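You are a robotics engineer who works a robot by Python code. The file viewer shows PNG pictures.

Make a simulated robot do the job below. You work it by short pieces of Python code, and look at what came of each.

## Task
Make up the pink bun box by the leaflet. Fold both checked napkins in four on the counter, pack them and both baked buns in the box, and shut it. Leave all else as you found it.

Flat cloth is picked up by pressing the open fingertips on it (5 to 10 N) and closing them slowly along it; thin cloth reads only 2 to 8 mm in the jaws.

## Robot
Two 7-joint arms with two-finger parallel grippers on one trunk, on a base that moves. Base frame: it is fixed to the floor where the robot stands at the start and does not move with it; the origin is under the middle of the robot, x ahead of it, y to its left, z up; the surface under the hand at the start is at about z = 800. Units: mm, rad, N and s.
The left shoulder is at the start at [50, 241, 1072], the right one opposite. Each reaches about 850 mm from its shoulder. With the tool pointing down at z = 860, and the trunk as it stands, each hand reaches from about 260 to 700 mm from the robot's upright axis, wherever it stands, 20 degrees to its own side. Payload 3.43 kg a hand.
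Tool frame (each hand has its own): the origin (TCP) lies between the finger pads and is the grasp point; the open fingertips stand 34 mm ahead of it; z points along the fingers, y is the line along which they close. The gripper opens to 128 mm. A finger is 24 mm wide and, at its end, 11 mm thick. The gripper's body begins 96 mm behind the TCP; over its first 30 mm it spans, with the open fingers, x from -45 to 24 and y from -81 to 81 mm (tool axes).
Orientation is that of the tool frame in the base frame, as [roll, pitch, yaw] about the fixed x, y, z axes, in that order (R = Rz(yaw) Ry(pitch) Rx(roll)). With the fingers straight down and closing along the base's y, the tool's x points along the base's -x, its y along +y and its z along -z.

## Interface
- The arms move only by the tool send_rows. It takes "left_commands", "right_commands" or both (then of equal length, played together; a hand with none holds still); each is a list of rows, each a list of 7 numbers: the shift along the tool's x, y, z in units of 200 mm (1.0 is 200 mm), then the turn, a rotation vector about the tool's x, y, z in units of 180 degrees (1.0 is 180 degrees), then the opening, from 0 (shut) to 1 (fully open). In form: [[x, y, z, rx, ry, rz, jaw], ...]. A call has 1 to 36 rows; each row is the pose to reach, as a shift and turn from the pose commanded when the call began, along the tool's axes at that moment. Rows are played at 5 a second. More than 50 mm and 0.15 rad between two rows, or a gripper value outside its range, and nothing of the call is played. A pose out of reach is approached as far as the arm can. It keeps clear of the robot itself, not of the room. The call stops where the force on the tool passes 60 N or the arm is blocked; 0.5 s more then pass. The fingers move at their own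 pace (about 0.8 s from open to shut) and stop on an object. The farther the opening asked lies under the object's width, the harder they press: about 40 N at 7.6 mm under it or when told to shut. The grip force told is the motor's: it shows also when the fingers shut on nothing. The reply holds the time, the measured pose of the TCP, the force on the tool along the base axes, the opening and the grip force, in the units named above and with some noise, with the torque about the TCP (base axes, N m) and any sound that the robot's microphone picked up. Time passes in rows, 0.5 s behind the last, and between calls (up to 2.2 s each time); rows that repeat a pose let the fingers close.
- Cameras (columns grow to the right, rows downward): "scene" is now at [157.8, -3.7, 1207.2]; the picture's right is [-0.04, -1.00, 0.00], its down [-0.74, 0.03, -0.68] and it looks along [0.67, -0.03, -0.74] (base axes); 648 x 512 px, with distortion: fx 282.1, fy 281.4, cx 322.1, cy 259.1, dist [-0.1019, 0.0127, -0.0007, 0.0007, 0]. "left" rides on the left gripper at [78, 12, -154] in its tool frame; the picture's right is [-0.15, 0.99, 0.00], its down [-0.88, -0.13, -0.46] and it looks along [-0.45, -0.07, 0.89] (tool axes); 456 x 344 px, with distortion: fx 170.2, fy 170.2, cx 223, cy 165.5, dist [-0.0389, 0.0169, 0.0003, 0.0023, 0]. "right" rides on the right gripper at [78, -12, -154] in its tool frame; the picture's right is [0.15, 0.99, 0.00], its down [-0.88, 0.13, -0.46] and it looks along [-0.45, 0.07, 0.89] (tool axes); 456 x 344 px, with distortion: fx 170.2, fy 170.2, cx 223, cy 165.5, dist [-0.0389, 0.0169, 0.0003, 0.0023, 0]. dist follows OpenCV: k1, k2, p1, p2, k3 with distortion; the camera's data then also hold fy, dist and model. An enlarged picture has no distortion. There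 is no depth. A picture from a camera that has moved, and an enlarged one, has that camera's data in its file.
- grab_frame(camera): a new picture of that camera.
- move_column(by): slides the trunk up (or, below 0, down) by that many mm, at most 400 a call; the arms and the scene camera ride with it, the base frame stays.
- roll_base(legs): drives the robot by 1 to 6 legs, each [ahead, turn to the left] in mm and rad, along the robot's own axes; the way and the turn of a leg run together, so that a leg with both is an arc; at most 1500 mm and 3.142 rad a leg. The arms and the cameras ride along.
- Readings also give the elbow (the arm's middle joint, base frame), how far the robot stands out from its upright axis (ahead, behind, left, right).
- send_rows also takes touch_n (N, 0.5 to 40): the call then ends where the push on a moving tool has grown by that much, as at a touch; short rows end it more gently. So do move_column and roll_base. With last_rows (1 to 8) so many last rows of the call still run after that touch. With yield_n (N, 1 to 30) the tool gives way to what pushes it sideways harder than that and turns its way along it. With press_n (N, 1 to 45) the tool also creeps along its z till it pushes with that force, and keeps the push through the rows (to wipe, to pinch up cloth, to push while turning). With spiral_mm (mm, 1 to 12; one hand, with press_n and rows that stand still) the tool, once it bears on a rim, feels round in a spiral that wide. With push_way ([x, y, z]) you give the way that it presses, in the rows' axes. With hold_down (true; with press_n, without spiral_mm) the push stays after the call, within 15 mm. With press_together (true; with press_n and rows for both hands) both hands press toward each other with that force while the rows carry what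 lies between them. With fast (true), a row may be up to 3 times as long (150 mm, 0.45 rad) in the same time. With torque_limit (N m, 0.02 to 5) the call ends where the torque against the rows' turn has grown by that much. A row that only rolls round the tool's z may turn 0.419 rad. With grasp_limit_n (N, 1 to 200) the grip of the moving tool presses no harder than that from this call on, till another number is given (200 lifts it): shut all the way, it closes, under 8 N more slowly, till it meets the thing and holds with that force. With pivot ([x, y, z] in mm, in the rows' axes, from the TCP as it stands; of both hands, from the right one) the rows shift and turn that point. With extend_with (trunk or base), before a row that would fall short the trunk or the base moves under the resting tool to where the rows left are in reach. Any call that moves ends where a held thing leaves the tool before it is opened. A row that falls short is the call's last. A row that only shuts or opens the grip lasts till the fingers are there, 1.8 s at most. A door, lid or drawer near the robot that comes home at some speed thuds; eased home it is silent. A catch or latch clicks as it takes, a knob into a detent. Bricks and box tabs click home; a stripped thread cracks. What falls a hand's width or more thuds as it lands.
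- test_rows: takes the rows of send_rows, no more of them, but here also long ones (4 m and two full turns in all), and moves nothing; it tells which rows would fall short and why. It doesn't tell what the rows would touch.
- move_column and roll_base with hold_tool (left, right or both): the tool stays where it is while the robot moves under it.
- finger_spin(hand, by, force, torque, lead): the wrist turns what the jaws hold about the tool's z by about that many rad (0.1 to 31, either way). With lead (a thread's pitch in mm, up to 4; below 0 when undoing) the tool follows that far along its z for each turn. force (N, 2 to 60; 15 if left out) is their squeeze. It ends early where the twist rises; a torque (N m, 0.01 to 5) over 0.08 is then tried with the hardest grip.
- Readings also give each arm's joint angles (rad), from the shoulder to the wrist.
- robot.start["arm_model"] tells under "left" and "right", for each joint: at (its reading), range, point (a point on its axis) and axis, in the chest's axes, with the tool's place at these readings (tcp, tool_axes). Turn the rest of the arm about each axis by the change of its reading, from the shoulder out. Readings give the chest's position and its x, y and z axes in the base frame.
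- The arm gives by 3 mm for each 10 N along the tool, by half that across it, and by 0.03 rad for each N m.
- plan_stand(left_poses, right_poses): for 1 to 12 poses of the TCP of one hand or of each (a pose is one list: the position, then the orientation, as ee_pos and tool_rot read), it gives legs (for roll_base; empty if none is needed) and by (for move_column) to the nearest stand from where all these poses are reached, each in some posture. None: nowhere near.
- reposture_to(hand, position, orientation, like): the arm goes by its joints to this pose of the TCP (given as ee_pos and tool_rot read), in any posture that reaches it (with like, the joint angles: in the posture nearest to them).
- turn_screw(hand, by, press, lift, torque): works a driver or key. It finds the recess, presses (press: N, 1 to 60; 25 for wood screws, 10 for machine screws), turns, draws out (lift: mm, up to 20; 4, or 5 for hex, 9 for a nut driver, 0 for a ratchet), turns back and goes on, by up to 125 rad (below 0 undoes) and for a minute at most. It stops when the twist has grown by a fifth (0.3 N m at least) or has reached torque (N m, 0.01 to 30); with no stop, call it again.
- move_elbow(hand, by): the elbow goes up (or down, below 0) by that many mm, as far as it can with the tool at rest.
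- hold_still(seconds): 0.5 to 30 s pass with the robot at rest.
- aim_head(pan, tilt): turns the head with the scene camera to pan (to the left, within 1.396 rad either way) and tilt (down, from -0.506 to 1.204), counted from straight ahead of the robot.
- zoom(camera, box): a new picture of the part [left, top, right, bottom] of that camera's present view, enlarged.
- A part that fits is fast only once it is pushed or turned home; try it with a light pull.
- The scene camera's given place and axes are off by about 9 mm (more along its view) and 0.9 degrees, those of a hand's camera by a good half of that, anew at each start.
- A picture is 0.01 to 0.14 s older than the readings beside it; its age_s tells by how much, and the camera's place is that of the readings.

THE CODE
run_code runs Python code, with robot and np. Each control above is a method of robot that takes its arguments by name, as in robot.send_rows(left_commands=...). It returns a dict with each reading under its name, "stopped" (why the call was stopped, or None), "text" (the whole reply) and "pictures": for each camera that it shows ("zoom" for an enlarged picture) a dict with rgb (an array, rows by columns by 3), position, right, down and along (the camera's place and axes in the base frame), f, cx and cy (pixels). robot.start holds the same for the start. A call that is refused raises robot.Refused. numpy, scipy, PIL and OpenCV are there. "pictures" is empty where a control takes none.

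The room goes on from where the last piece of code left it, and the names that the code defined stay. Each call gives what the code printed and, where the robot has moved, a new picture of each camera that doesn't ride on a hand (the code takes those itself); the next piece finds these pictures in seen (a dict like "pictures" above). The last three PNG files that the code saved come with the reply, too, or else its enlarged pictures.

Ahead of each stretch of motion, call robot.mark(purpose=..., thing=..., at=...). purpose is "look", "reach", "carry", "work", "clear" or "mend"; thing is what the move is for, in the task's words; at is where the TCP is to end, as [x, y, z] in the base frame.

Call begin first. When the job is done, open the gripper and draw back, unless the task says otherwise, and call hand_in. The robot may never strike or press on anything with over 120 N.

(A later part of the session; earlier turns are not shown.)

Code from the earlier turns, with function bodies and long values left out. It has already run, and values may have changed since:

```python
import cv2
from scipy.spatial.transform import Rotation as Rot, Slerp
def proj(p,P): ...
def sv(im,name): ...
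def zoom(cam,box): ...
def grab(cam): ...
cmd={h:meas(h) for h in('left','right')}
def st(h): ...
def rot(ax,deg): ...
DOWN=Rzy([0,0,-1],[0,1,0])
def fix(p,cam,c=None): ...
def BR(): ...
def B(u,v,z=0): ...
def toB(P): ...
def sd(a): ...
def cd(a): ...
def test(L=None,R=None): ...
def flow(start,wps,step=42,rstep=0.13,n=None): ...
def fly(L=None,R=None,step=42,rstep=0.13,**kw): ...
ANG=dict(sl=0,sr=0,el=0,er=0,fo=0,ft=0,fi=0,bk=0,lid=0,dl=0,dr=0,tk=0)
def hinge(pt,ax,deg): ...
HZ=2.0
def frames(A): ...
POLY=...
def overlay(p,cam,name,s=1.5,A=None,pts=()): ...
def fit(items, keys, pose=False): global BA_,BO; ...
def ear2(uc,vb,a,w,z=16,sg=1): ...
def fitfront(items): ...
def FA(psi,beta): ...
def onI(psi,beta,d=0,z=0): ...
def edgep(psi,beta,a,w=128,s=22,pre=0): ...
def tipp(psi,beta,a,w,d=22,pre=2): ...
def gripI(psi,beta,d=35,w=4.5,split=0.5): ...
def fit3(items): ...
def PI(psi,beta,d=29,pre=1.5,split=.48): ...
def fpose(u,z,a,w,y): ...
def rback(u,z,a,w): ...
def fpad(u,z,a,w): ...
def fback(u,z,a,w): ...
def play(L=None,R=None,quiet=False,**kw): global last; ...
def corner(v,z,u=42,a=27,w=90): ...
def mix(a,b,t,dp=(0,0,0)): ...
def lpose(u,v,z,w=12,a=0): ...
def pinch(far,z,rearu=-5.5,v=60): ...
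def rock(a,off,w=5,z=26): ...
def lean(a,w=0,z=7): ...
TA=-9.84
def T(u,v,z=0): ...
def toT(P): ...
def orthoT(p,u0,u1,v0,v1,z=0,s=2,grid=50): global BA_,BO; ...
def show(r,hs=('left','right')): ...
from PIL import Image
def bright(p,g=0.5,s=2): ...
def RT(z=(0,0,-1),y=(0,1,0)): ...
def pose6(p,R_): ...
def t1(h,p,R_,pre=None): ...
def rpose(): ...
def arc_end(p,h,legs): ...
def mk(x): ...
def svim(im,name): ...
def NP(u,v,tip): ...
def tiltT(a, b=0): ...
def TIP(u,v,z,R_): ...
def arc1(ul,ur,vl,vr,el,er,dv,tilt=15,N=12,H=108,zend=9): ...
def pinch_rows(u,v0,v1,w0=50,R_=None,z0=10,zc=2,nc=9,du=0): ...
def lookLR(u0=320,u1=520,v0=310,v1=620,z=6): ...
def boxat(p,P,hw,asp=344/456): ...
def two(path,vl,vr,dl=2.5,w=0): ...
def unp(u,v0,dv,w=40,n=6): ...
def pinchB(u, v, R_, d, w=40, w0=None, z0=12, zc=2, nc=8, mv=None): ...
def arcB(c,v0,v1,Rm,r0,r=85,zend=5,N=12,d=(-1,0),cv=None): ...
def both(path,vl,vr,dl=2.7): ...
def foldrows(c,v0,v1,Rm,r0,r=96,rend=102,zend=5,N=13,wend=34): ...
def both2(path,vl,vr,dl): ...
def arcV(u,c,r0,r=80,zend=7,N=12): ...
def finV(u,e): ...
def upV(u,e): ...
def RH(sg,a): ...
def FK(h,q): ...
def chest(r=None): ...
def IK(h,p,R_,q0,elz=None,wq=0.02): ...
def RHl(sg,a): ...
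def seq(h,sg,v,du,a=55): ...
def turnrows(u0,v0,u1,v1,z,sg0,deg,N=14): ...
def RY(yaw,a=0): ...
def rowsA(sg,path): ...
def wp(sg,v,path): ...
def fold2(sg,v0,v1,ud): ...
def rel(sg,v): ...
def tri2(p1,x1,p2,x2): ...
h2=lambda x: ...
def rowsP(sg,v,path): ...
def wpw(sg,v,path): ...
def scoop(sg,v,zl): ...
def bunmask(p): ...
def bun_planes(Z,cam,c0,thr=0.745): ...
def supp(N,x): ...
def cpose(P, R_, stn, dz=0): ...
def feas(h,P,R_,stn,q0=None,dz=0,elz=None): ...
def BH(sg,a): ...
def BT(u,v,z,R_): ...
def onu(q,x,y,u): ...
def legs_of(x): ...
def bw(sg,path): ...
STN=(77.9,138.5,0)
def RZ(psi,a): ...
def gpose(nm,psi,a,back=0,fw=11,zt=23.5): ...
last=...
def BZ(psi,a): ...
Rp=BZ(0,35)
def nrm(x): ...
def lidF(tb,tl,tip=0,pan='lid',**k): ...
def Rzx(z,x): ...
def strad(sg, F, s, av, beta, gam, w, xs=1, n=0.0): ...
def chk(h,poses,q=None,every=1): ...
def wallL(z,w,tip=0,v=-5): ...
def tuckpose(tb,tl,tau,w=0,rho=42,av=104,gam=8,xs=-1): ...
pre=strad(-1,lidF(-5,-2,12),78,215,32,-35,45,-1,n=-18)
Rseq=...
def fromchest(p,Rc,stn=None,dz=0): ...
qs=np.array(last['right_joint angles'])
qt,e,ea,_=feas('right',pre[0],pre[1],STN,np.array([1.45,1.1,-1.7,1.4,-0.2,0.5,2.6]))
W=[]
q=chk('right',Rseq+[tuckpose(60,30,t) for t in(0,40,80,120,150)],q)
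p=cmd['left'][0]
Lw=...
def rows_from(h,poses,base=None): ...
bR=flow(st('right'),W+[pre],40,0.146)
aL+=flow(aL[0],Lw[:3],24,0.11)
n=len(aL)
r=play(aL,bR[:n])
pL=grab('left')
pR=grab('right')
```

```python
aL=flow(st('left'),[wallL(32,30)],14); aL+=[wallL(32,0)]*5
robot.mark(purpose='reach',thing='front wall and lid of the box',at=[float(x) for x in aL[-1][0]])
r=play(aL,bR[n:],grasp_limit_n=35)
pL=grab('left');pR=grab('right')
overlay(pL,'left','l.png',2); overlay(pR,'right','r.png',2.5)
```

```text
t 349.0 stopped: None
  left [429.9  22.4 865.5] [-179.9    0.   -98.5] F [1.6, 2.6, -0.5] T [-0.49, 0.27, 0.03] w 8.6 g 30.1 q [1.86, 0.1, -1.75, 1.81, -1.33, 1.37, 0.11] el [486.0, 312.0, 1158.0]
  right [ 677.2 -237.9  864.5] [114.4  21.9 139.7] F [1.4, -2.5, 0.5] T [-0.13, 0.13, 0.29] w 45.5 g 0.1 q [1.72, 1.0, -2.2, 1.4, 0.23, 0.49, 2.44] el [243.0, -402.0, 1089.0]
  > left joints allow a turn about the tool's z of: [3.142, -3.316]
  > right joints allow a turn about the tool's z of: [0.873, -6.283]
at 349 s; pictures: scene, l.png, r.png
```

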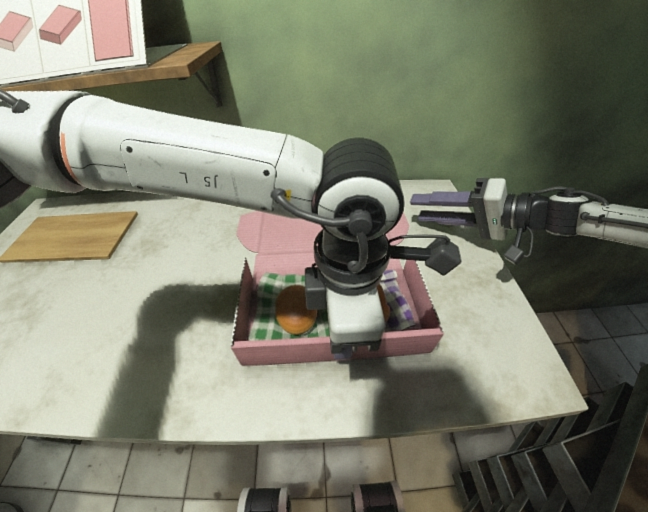

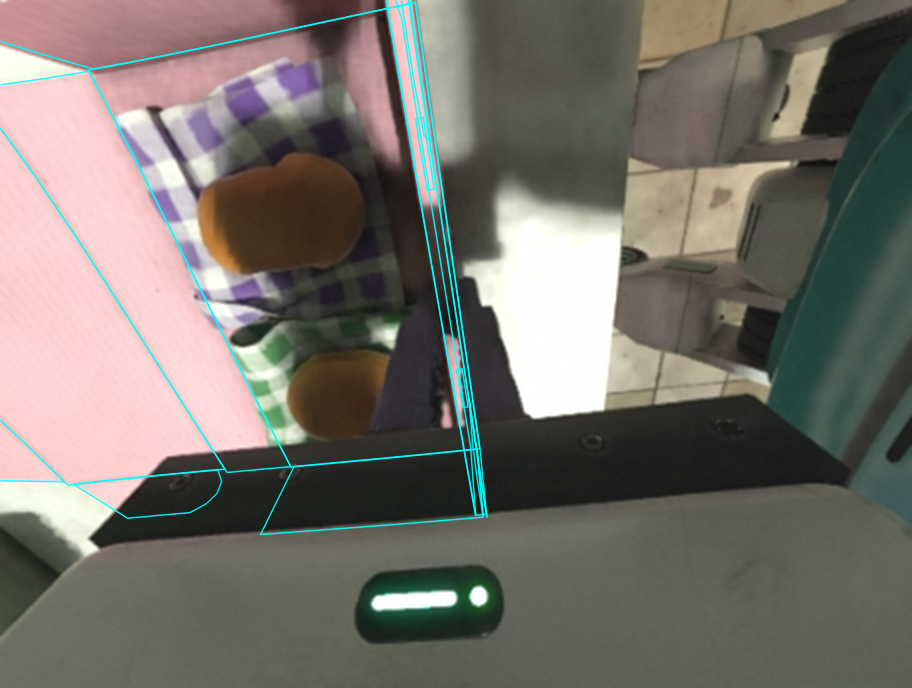

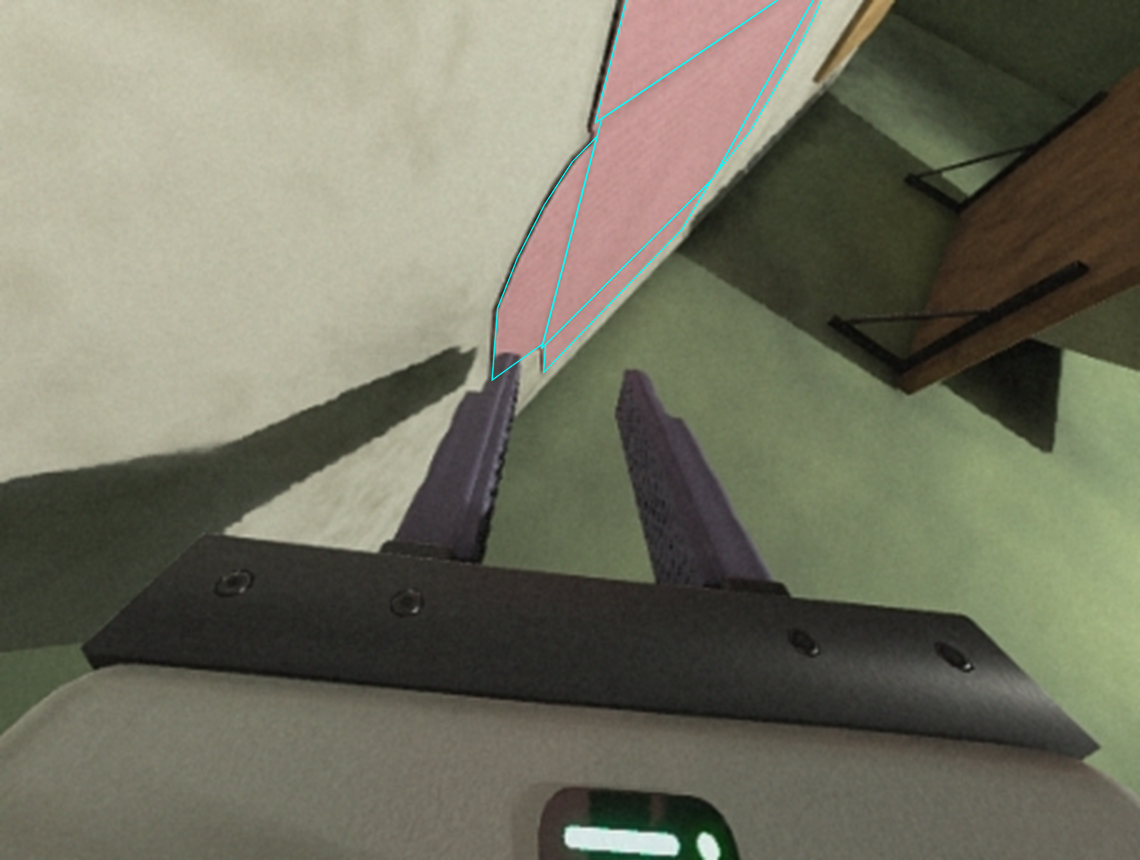

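```python
robot.mark(purpose='work',thing='tip the box to lift its lid off the counter',at=[float(x) for x in wallL(32,0,12)[0]])
r=play([wallL(32,0,t) for t in(1.5,4,7,10,12)],None)
pL=grab('left');pR=grab('right')
def overlayF(p,cam,name,Fs,s=2.5):
    q=fix(p,cam);im=np.array(Image.fromarray(p['rgb']).resize((int(p['rgb'].shape[1]*s),int(p['rgb'].shape[0]*s)),Image.LANCZOS))
    for k,F in Fs.items():
        P=POLY[k]
        for a,b in zip(P,P[1:]+P[:1]):
            W=np.array([B(*(F@np.array([*(np.array(a)+(np.array(b)-a)*t),HZ,1]))[:3]) for t in np.linspace(0,1,9)])
            if ((W-q['position'])@np.array(q['along'])).min()<10: continue
            uv=(proj(q,W)+.5)*s-.5
            if np.abs(uv).max()<5000: cv2.polylines(im,[np.round(uv*8).astype(np.int32)],False,(0,255,255),1,cv2.LINE_AA,3)
    if name: sv(im,name)
    return im
def allF(tb,tl,tip=0,**k):
    M=hinge([-3,0,0],[0,-1,0],tip); F=frames({**ANG,'bk':tb,'lid':tl,**k}); return {n:M@F[n] for n in('sl','sr','fo','bk','lid','dl','dr','tk')}
overlayF(pR,'right','r.png',allF(-5,-2,12)); Zs=zoom('scene',[200,140,500,377]); overlayF(Zs,'scene','z.png',allF(-5,-2,12),2)
```

```text
t 350.9 stopped: None
  left [416.6  24.5 865.3] [-168.6   -0.2  -98.4] F [2.3, 2.2, -0.7] T [-0.23, 0.63, -0.06] w 8.6 g 30.3 q [1.94, 0.05, -1.78, 1.98, -1.49, 1.32, 0.35] el [476.0, 300.0, 1182.0]
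  > left joints allow a turn about the tool's z of: [3.316, -2.618]
at 351 s; pictures: scene, r.png, z.png
```

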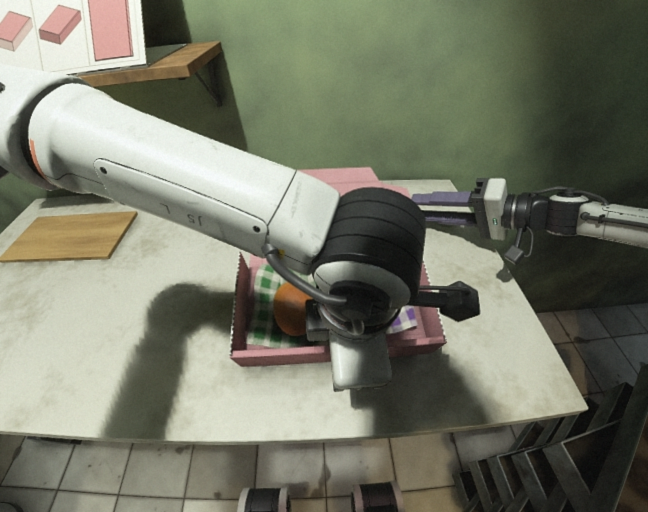

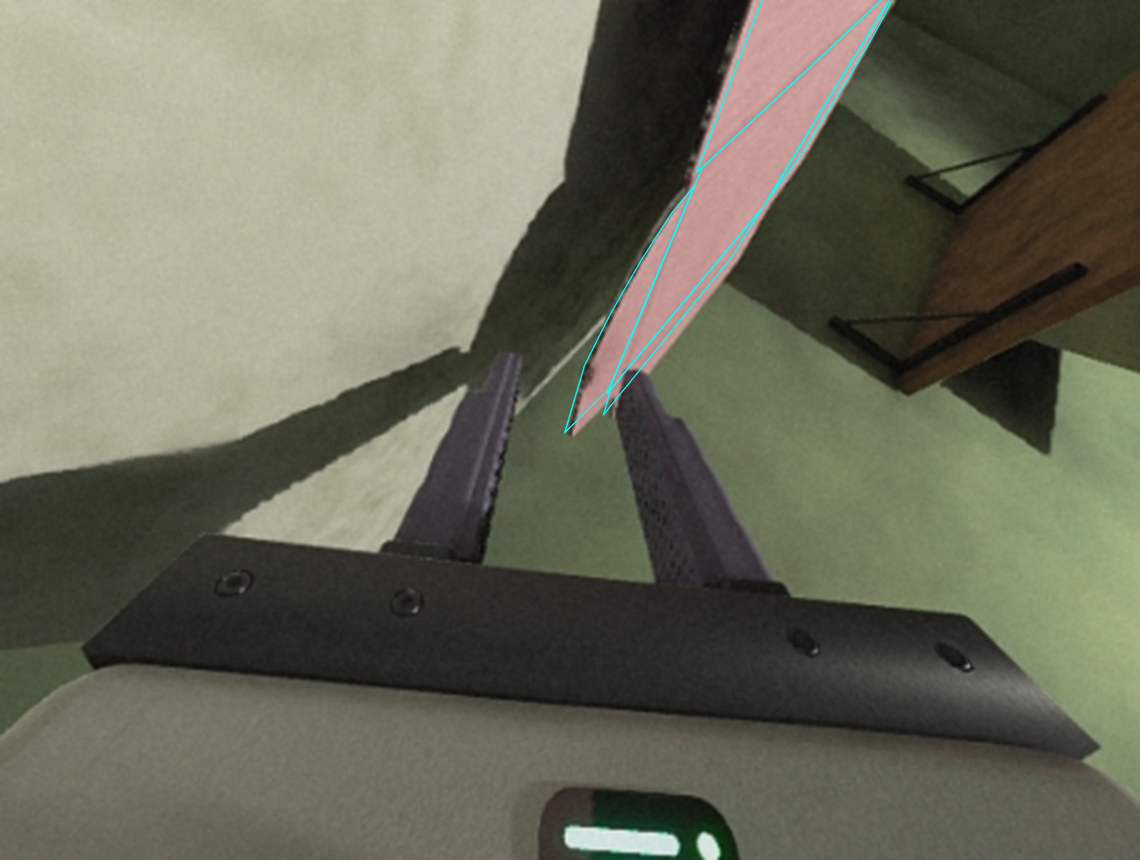

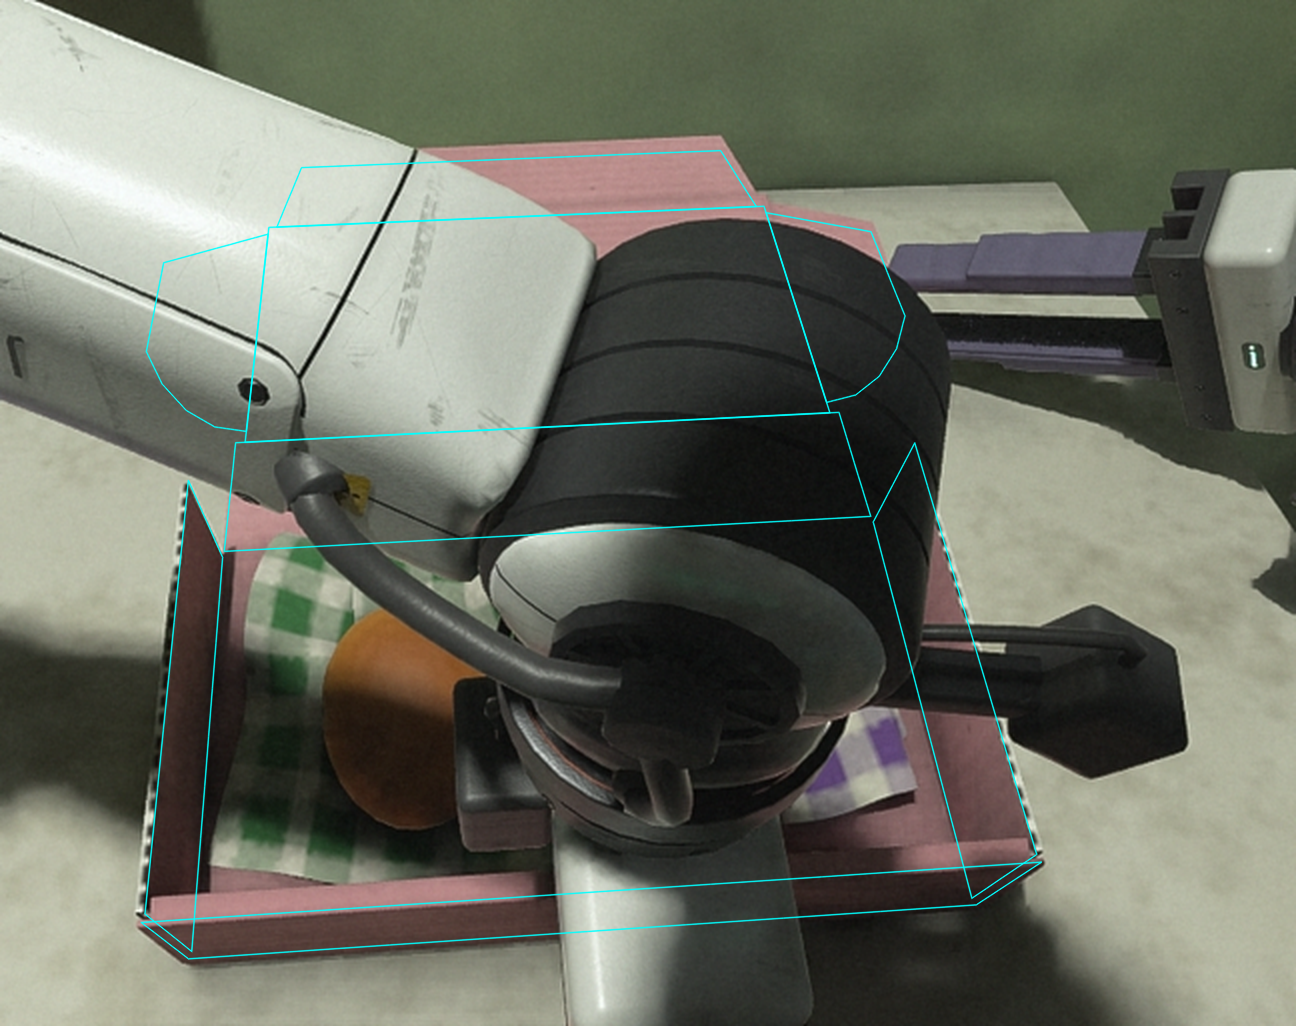

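```python
p1=strad(-1,lidF(-3,-1,12),106,152,29,-33,45,-1,n=-13)
b1=flow(st('right'),[p1],16); n1=len(b1)
key=[strad(-1,lidF(19,11),110,146,28,-26,45,-1),strad(-1,lidF(36,15),116,134,18,-12,43,-1),strad(-1,lidF(55,16),126,118,7,-2,40,-1),strad(-1,lidF(72,17),138,108,1,4,36,-1),strad(-1,lidF(84,18),148,106,0,7,34,-1)]
b2=flow(b1[-1],key,22,0.1)
aL=[wallL(32,0,12)]*(n1-1)+[wallL(32,0,t) for t in(10.5,8,5,2,0)]
print(n1,len(b2)); q=chk('right',b1+b2,None,3)
r=test(list(aL),b1+b2)
if 'every row is in reach' in r['text']:
    robot.mark(purpose='work',thing='raise the back wall and lid',at=[float(x) for x in key[-1][0]])
    r=play(aL,b1+b2)
    pL=grab('left');pR=grab('right')
    svim(np.hstack([overlayF(pL,'left',None,allF(84,18),2),overlayF(pR,'right',None,allF(84,18),2)]),'h.png'); Zs=zoom('scene',[180,70,540,380]); overlayF(Zs,'scene','z.png',allF(84,18),2)
```

```text
6 19
0 tips [ 309. -196.   53.] wristT [ 572. -281.  155.] camB [ 133. -290.   95.] low 20 err 0.0 0.000 [ 1.7  1.  -2.2  1.4  0.2  0.5  2.4]
3 tips [ 325. -159.   63.] wristT [ 589. -249.  155.] camB [ 150. -257.   98.] low 29 err 0.0 0.000 [ 1.7  0.9 -2.1  1.4  0.3  0.5  2.4]
6 tips [ 330. -140.   70.] wristT [ 594. -236.  151.] camB [ 157. -244.   94.] low 29 err 0.0 0.000 [ 1.6  0.9 -2.   1.3  0.3  0.5  2.3]
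9 tips [ 316. -136.   93.] wristT [ 582. -245.  133.] camB [ 152. -254.   72.] low 35 err 0.0 0.000 [ 1.4  0.9 -1.8  1.4  0.3  0.6  2. ]
12 tips [ 291. -130.  127.] wristT [ 600. -268.  142.] camB [ 162. -279.   79.] low 63 err 0.0 0.000 [ 1.4  0.9 -1.8  1.2  0.3  0.8  1.9]
15 tips [ 260. -123.  159.] wristT [ 615. -278.  161.] camB [ 174. -294.   92.] low 100 err 0.0 0.000 [ 1.5  0.9 -1.8  1.2  0.2  1.1  1.8]
18 tips [ 222. -114.  183.] wristT [ 620. -277.  187.] camB [ 181. -300.  111.] low 140 err 0.0 0.000 [ 1.5  0.9 -1.7  1.2  0.1  1.2  1.6]
21 tips [ 175. -108.  200.] wristT [ 597. -272.  219.] camB [ 171. -301.  136.] low 185 err 0.0 0.000 [ 1.6  1.  -1.7  1.3  0.   1.2  1.4]
24 tips [ 131. -106.  206.] wristT [ 551. -271.  238.] camB [ 142. -302.  153.] low 182 err 0.0 0.000 [ 1.6  1.1 -1.7  1.6 -0.1  1.1  1.3]
every row is in reach
t 356.5 stopped: None
  left [430.2  22.5 866.3] [-179.9   -0.1  -98.6] F [-0.5, 2.1, -0.7] T [-0.43, 0.19, -0.03] w 8.6 g 30.3 q [1.87, 0.1, -1.75, 1.81, -1.32, 1.36, 0.1] el [485.0, 313.0, 1161.0]
  right [ 536.4 -128.9 1010.7] [-119.9   76.2  -39.1] F [3.6, -0.7, 1.7] T [-0.36, 0.03, 0.27] w 33.7 g 0.6 q [1.56, 1.15, -1.67, 1.59, -0.09, 1.13, 1.3] el [203.0, -419.0, 1070.0]
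  > left joints allow a turn about the tool's z of: [3.142, -3.316]
  > right joints allow a turn about the tool's z of: [2.094, -5.061]
at 356 s; pictures: scene, h.png, z.png
```

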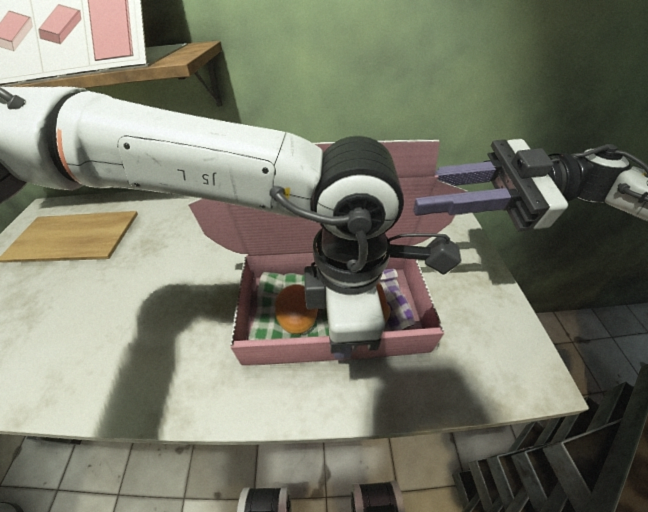

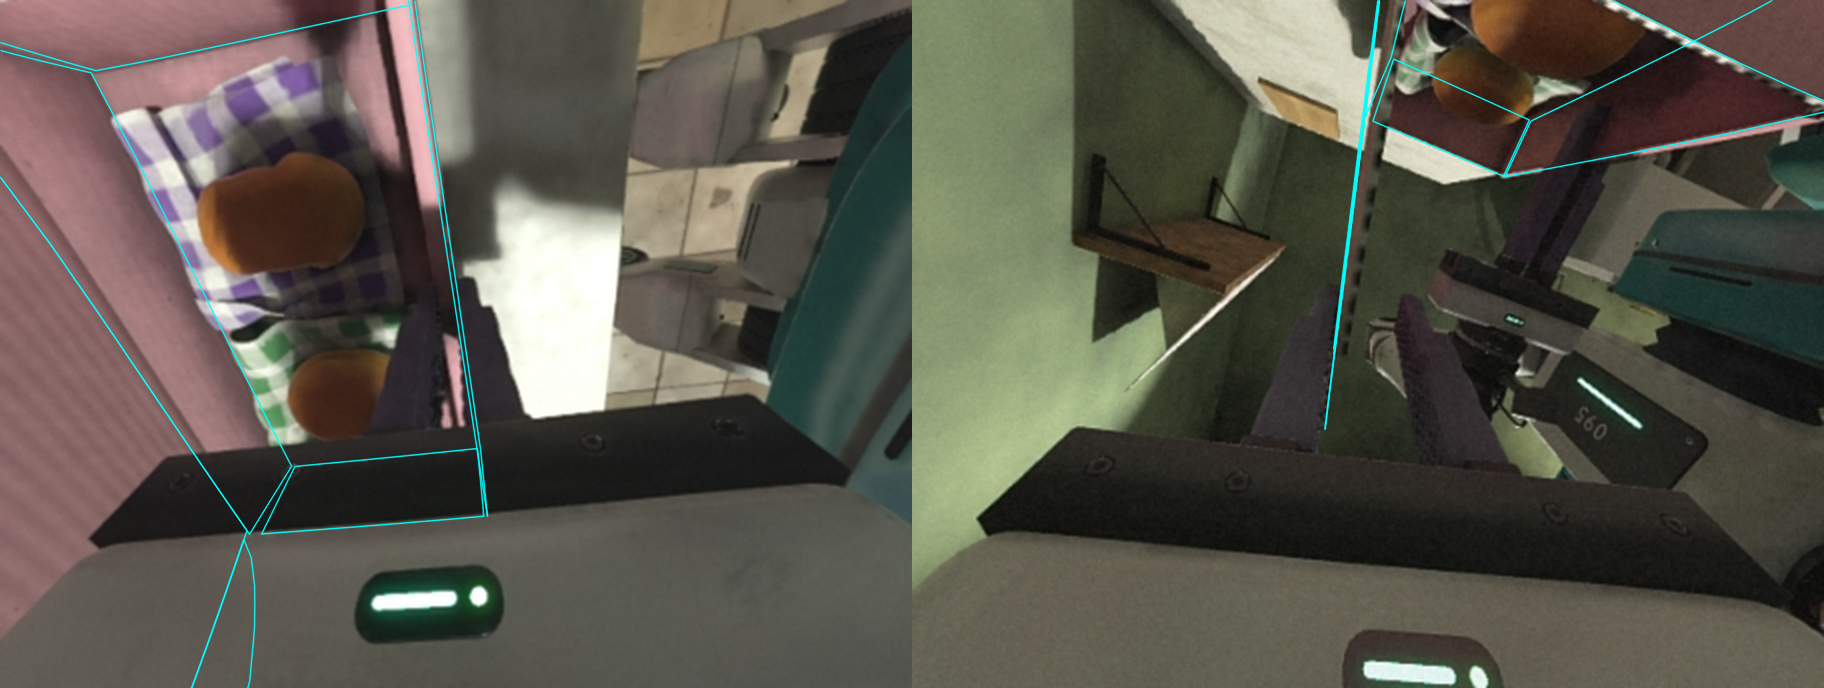

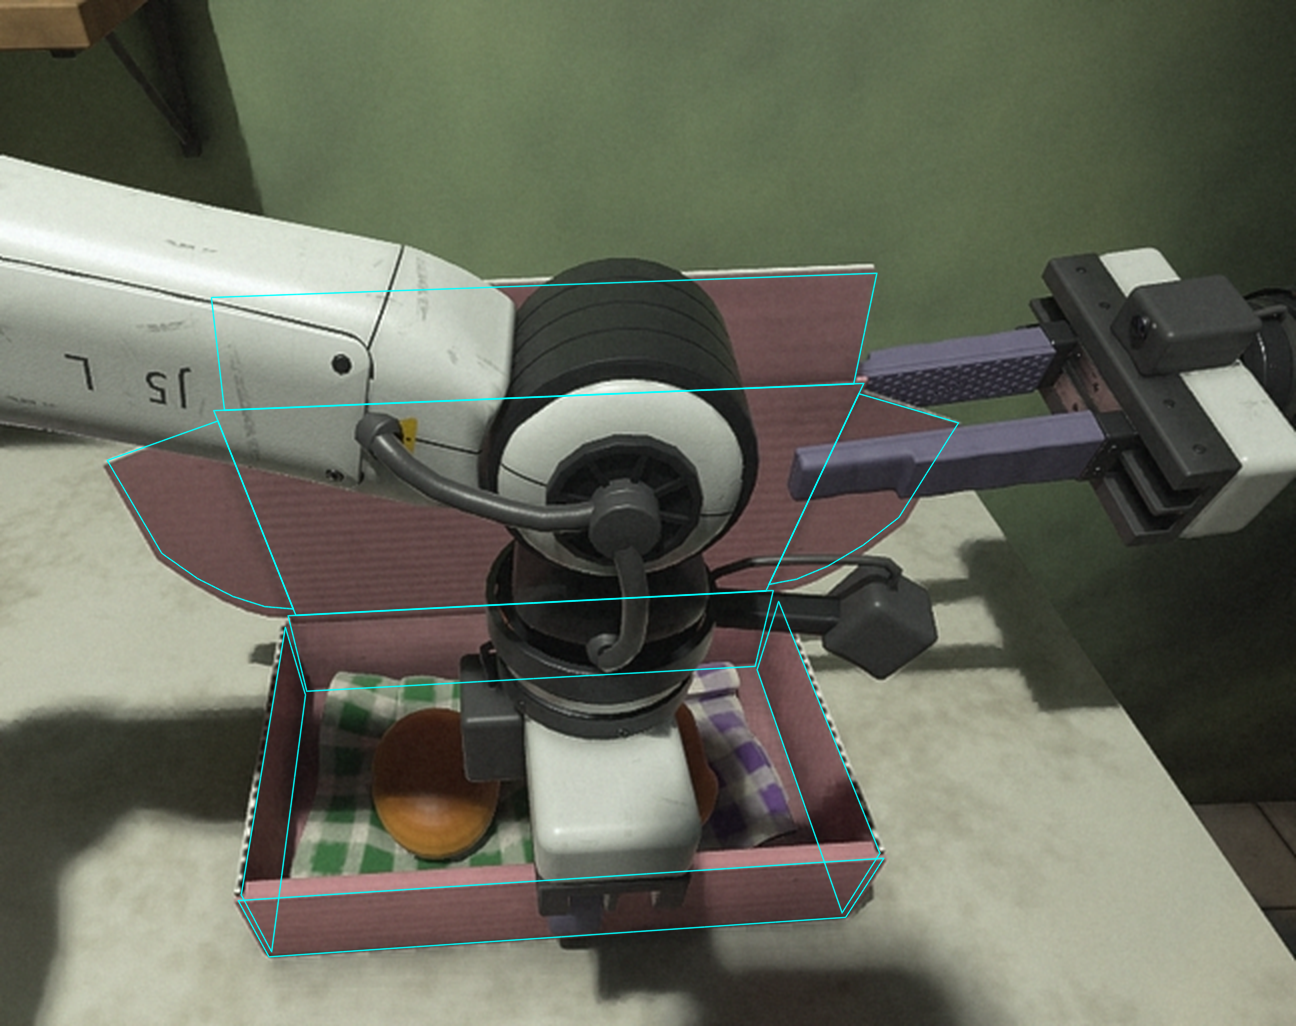

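```python
fit([(Zs,'scene',2,'tk',451.5,-126,873,268),(Zs,'scene',2,'dl',369,197,105,464),(Zs,'scene',2,'dl',299,197,158,558),(Zs,'scene',2,'dr',369,-197,957,423),(Zs,'scene',2,'dl',240,141.5,292,616)],['bk','lid'])
key=[strad(-1,lidF(80,12),178,105,0,8,24,-1,n=-0.3),strad(-1,lidF(76,14),206,103,0,8,14,-1,n=-0.3)]
robot.mark(purpose='reach',thing='tuck flap of the lid',at=[float(x) for x in key[-1][0]])
r=fly(None,key,16,0.08,grasp_limit_n=50)
pR=grab('right'); Zs=zoom('scene',[370,110,520,228]); Z2=zoom('scene',[170,170,290,290])
svim(np.hstack([overlayF(Zs,'scene',None,allF(76,14),1.5)[:760],overlayF(Z2,'scene',None,allF(76,14),1.5)[:760]]),'z.png'); overlayF(pR,'right','r.png',allF(76,14),2.5)
```

```text
{'bk': 89.9, 'lid': 10.2} res mm [ 1.9 -0.1 -0.2 -1.8  0.5 -0.4  2.1 -0.2 -0.4 -0.2]
t 358.7 stopped: None
  right [ 586.7 -133.8 1074.4] [-179.4   81.9  -97.9] F [1.1, -0.8, 1.1] T [-0.47, -0.04, -0.3] w 13.0 g 0.2 q [1.7, 0.97, -1.67, 1.32, -0.09, 1.26, 1.65] el [253.0, -396.0, 1097.0]
  > right joints allow a turn about the tool's z of: [1.745, -5.061]
at 359 s; pictures: scene, z.png, r.png
```

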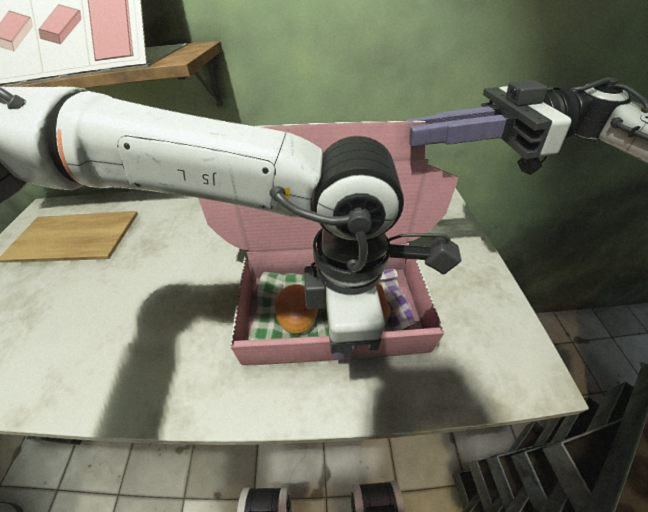

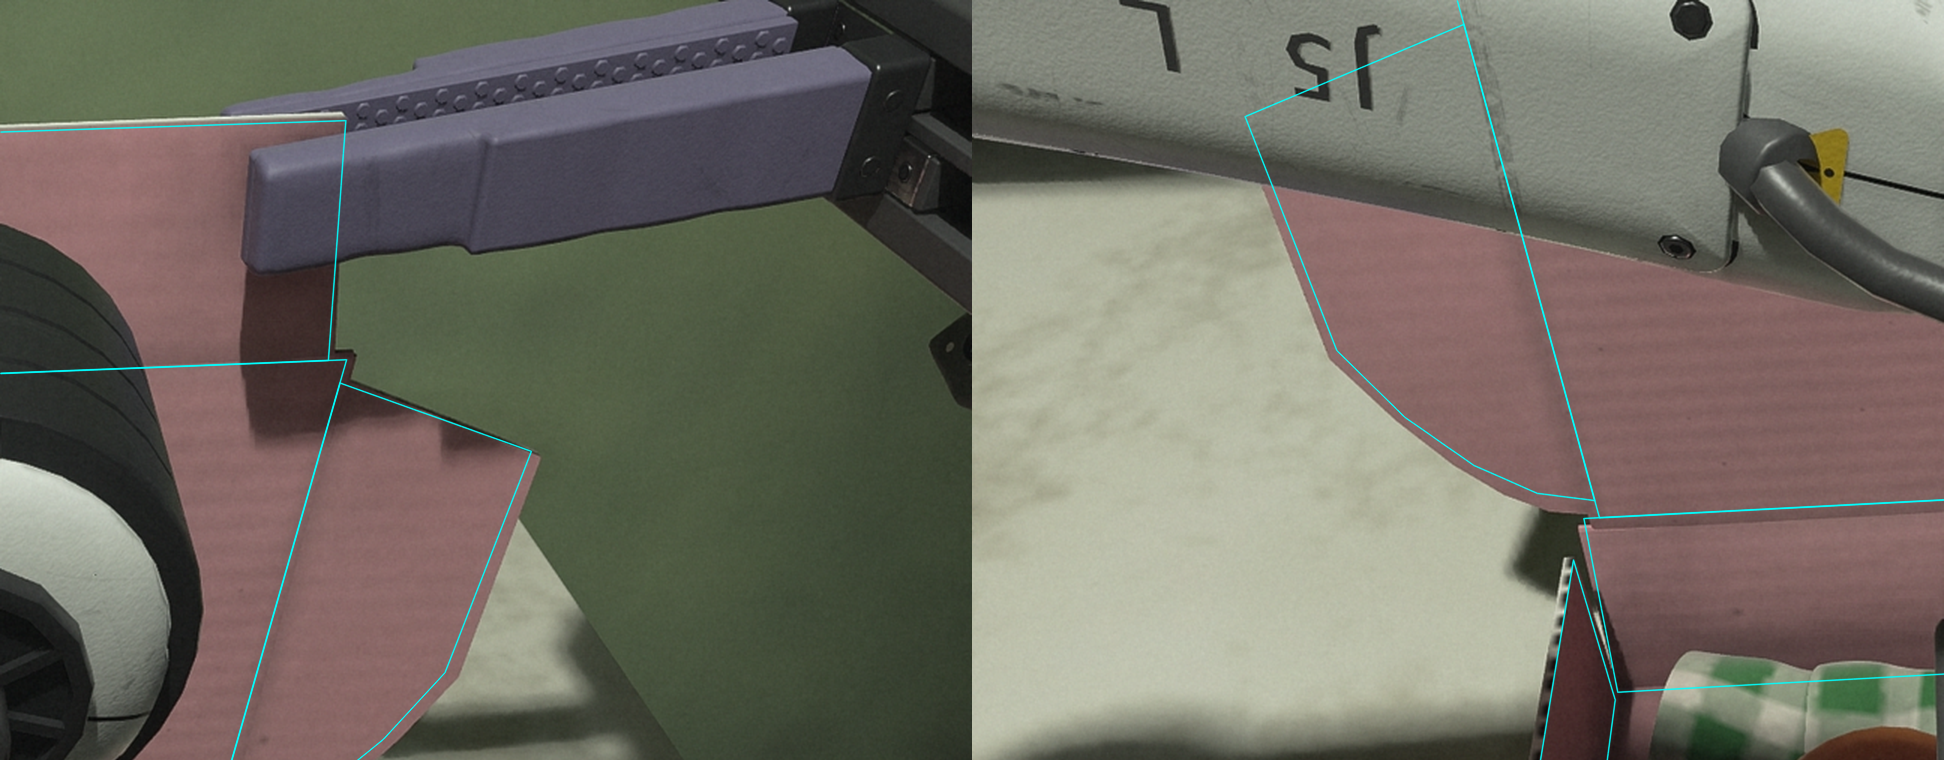

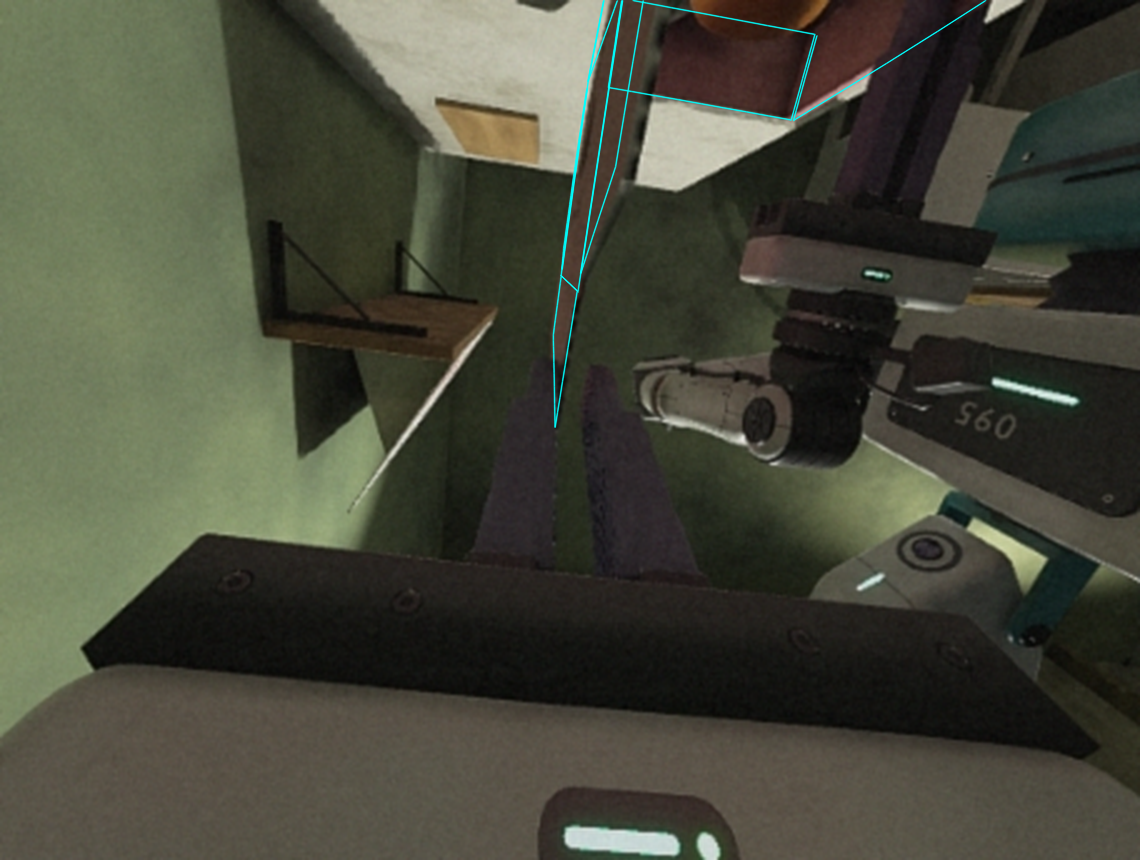

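```python
def tuckC(C,ang,lag=0,w=0,rho=41.5,av=103,gam=8):
    es=np.array([cd(ang),0,sd(ang)]); en=np.array([-sd(ang),0,cd(ang)]); e2=np.array([cd(ang+lag),0,sd(ang+lag)])
    R_=Rzx(cd(gam)*np.array([0,1.,0])-sd(gam)*e2,-e2); P=B(*(np.array([C[0],-av,C[1]])+rho*es-0.85*en))
    return (P-34*R_[:,2],R_,w)
C0=(185.2,226.5); C1=(185.2,228)
print(toB(tuckC(C0,90)[0]),toB(cmd['right'][0]))
rows=[tuckC(C0,90,0,8),tuckC(C0,90),tuckC(C0,90)]
taus=[3]+list(np.arange(10,141,7.6))+[145,147]
rows+=[tuckC(C1,90+t,min(5,t/4)) for t in taus]
r=test(None,list(rows))
if 'every row is in reach' in r['text']:
    robot.mark(purpose='work',thing='fold in the tuck flap',at=[float(x) for x in rows[-1][0]])
    r=play(None,rows[:3])
    if r['right_finger_force']>25:
        r=play(None,rows[3:])
    pR=grab('right'); Zs=zoom('scene',[370,110,520,228]); Z2=zoom('scene',[170,170,290,290])
    A_=allF(76,14,tk=147)
    svim(np.hstack([overlayF(Zs,'scene',None,A_,1.5)[:760],overlayF(Z2,'scene',None,A_,1.5)[:760]]),'z.png'); overlayF(pR,'right','r.png',A_,2.5)
```

```text
[ 186.  -136.7  272.7] [ 180.5 -136.7  273.9]
every row is in reach
t 359.4 stopped: None
  right [ 592.  -134.2 1073.5] [-179.7   81.9  -98.3] F [0.6, -0.9, 3.5] T [-0.75, -0.04, -0.28] w 1.8 g 39.6 q [1.7, 0.96, -1.66, 1.29, -0.09, 1.27, 1.65] el [258.0, -394.0, 1096.0]
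  > right joints allow a turn about the tool's z of: [1.745, -5.061]
  >> left_mean force: [0.25, 2.83, -1.58]
  >> right_mean force: [0.7, -0.96, 3.4]
Traceback (most recent call last):
  File "code188", line 16, in <module>
    r=play(None,rows[3:])
  File "code54", line 11, in play
    r=robot.send_rows(**args,**kw); last=r
Refused: row 2 steps farther than a row can; nothing moved
at 359 s; pictures: scene
```

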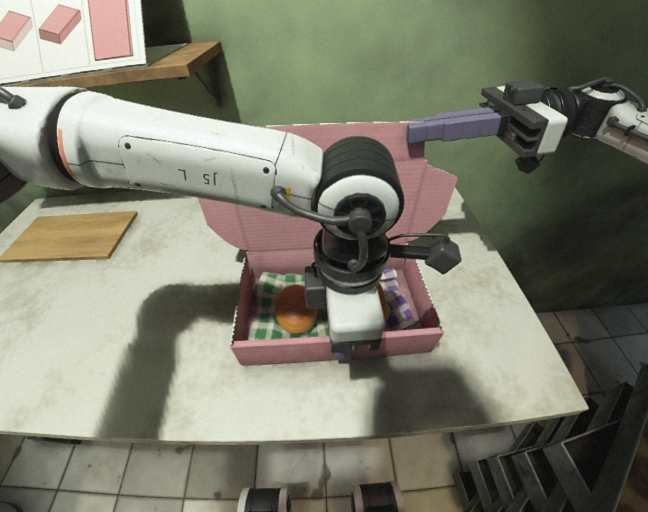

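```python
taus=[2.5,8,14.5,21]+list(np.arange(29,142,8))+[145,147]
rows=[tuckC(C1,90+t,min(5,t/4)) for t in taus]
robot.mark(purpose='work',thing='fold in the tuck flap',at=[float(x) for x in rows[-1][0]])
r=play(None,rows)
pR=grab('right'); Zs=zoom('scene',[370,110,520,228]); Z2=zoom('scene',[170,170,290,290])
A_=allF(76,14,tk=147)
svim(np.hstack([overlayF(Zs,'scene',None,A_,1.5)[:760],overlayF(Z2,'scene',None,A_,1.5)[:760]]),'z.png'); overlayF(pR,'right','r.png',A_,2.5)
```

```text
t 364.0 stopped: None
  right [ 565.5 -130.4  989.5] [-76.  -60.7 -24.4] F [0.1, -3.9, 3.4] T [-1.05, 0.27, 0.31] w 1.8 g 40.1 q [1.04, 1.02, -1.15, 1.44, -0.1, 1.17, -1.21] el [220.0, -400.0, 990.0]
  > right joints allow a turn about the tool's z of: [4.712, -2.443]
at 364 s; pictures: scene, z.png, r.png
```

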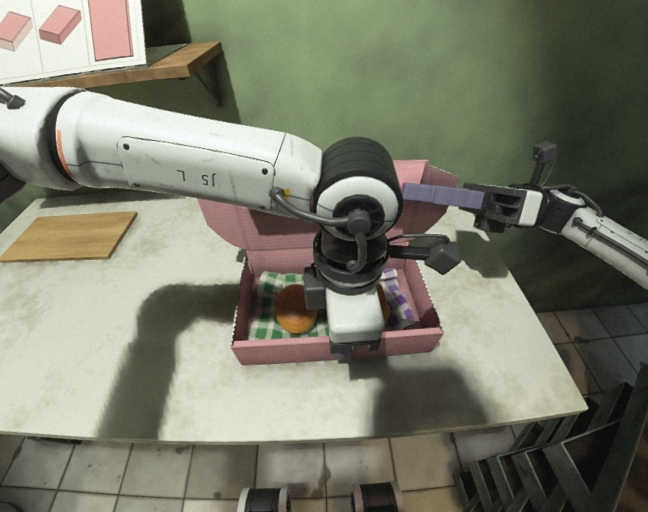

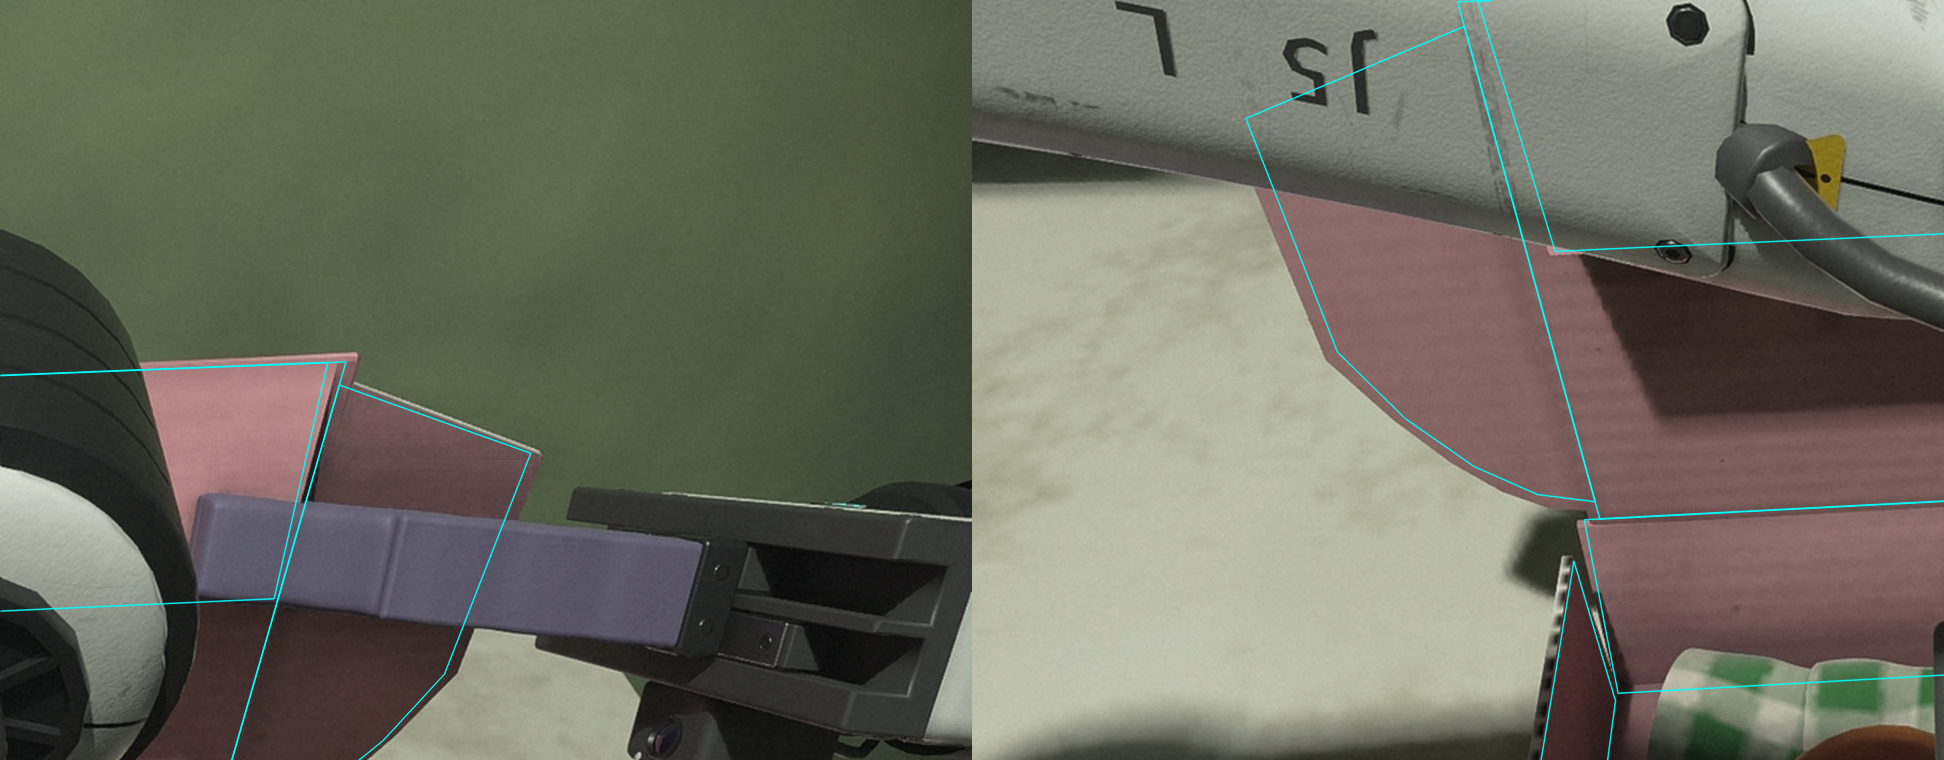

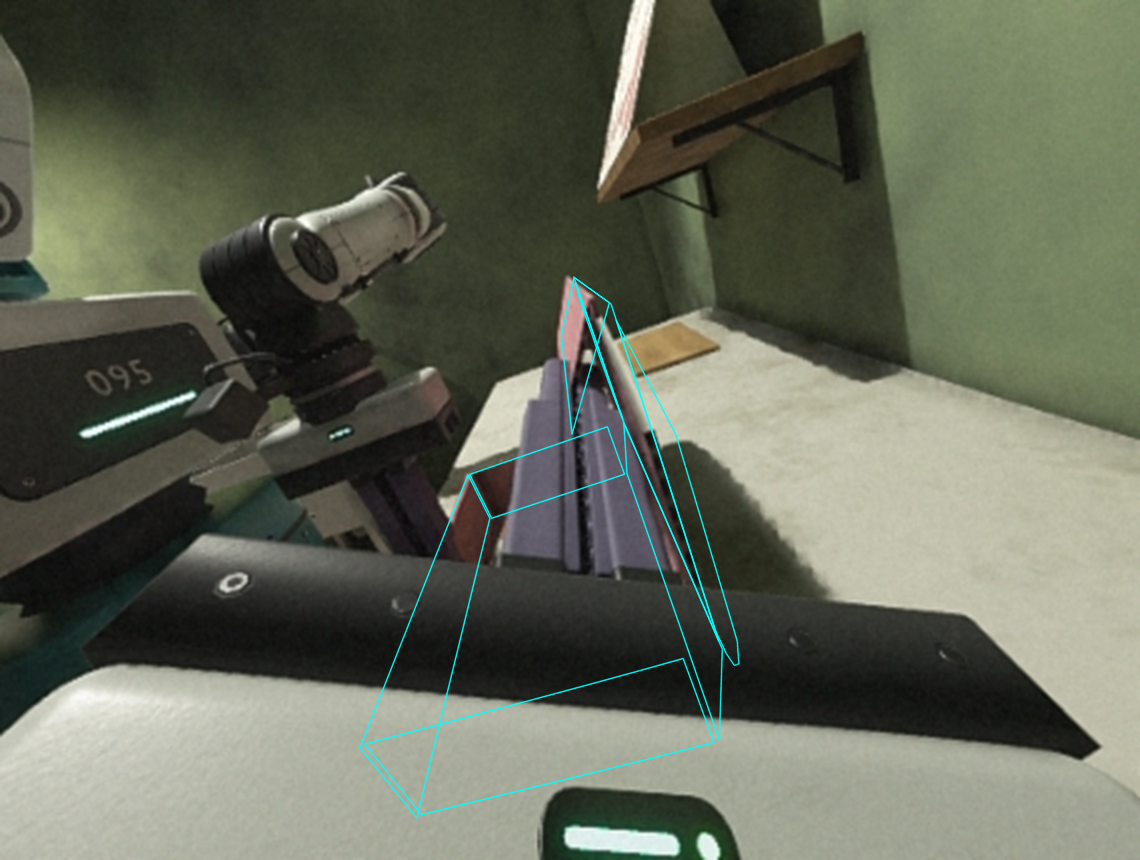

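```python
def chainC(a,rad=226.3): return (170+rad*cd(a),2+rad*sd(a))
key=[tuckC(chainC(84),87+125,3),tuckC(chainC(76),78+100,2),tuckC(chainC(64),66+84,0),tuckC(chainC(51),52+78,0)]
b=flow(st('right'),key,16,0.13); print(len(b))
r=test(None,list(b))
if 'every row is in reach' in r['text']:
    robot.mark(purpose='work',thing='ease the tuck flap and lid back',at=[float(x) for x in b[-1][0]])
    r=play(None,b)
def flapP(sg,F,phh,ph,w,s=108,gam=8,back=0,xs=1,d=14,cl=0):
    # inner pad's tip on the flap (at angle ph) d from its crease, cl off its face; the hand stands at angle phh
    es,en=F[:3,0],F[:3,2]; out=np.array([0,sg,0.])
    fd=lambda a: cd(a)*out+sd(a)*en; fn=lambda a: -sd(a)*out+cd(a)*en
    R_=Rzx(-cd(gam)*fd(phh)-sd(gam)*es,xs*es)
    P=B(*((F@np.array([233+s,sg*141.5,HZ,1]))[:3]+d*fd(ph)+cl*fn(ph)))
    return (P-(34+back)*R_[:,2]-w/2*(BR()@fn(phh)),R_,w)
F0=lidF(41,1)
for h,sg,xs in (('left',1,-1),('left',1,1),('right',-1,1)):
    print(h,xs); chk(h,[flapP(sg,F0,90,90,0,xs=xs),flapP(sg,F0,50,0,48,xs=xs,cl=5,back=30),flapP(sg,F0,50,0,48,xs=xs,cl=5),flapP(sg,F0,94,92,0,xs=xs)],np.array([2,.5,-2,1.3,-1.3,1.1,-1.2*(xs<0)+0.8*(xs>0)]))
```

```text
17
every row is in reach
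t 367.8 stopped: None
  right [ 688.7 -148.5 1014.3] [-99.3  49.5 -20.7] F [-0.5, -2.9, 4.7] T [-1.13, 0.08, -0.33] w 1.8 g 40.1 q [1.51, 0.63, -1.57, 0.72, -0.1, 1.41, 0.82] el [337.0, -332.0, 1058.0]
  > right joints allow a turn about the tool's z of: [2.269, -4.014]
left -1
0 tips [288. 141. 126.] wristT [552. 245. 350.] camB [119. 141. 238.] low 119 err 0.0 0.000 [ 2.1  0.4 -2.1  1.6 -1.6  1.  -1.9]
1 tips [293. 193. 128.] wristT [593. 469. 305.] camB [154. 320. 206.] low 104 err 0.0 0.000 [ 1.6  0.9 -1.5  1.5 -1.2  0.9 -3. ]
2 tips [305. 174. 108.] wristT [606. 451. 285.] camB [166. 301. 186.] low 84 err 0.0 0.000 [ 1.6  0.8 -1.5  1.4 -1.2  0.8 -3. ]
3 tips [288. 141. 126.] wristT [553. 226. 349.] camB [119. 127. 238.] low 119 err 0.0 0.000 [ 1.9  0.4 -1.8  1.6 -1.9  1.3 -1.9]
left 1
0 tips [288. 141. 126.] wristT [552. 245. 350.] camB [248. 141. 325.] low 119 err 0.0 0.000 [ 2.1  0.4 -2.1  1.6 -1.6  1.1  1.3]
1 tips [293. 193. 128.] wristT [593. 469. 305.] camB [280. 306. 297.] low 104 err 0.0 0.000 [ 1.7  0.9 -1.6  1.5 -1.1  0.8  0.1]
2 tips [305. 174. 108.] wristT [606. 451. 285.] camB [292. 287. 277.] low 84 err 0.0 0.000 [ 1.6  0.8 -1.6  1.4 -1.1  0.8  0.1]
3 tips [288. 141. 126.] wristT [553. 226. 349.] camB [248. 129. 325.] low 119 err 0.0 0.000 [ 2.   0.4 -1.9  1.6 -1.8  1.3  1.3]
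right 1
0 tips [ 288. -141.  126.] wristT [559. -38. 350.] camB [ 248. -141.  325.] low 119 err 0.0 0.000 [ 2.1  0.6 -2.1  1.6 -1.7  1.   1.1]
1 tips [ 293. -193.  128.] wristT [ 610. -260.  305.] camB [ 280. -306.  297.] low 104 err 0.0 0.000 [ 1.6  0.9 -1.6  1.3 -0.9  1.  -0.2]
2 tips [ 305. -174.  108.] wristT [ 621. -241.  285.] camB [ 292. -287.  277.] low 84 err 0.0 0.000 [ 1.6  0.9 -1.6  1.3 -0.9  0.9 -0.2]
3 tips [ 288. -141.  126.] wristT [559. -19. 349.] camB [ 248. -129.  325.] low 119 err 0.0 0.000 [ 1.9  0.6 -1.8  1.6 -1.9  1.3  1.1]
at 368 s; pictures: scene
```

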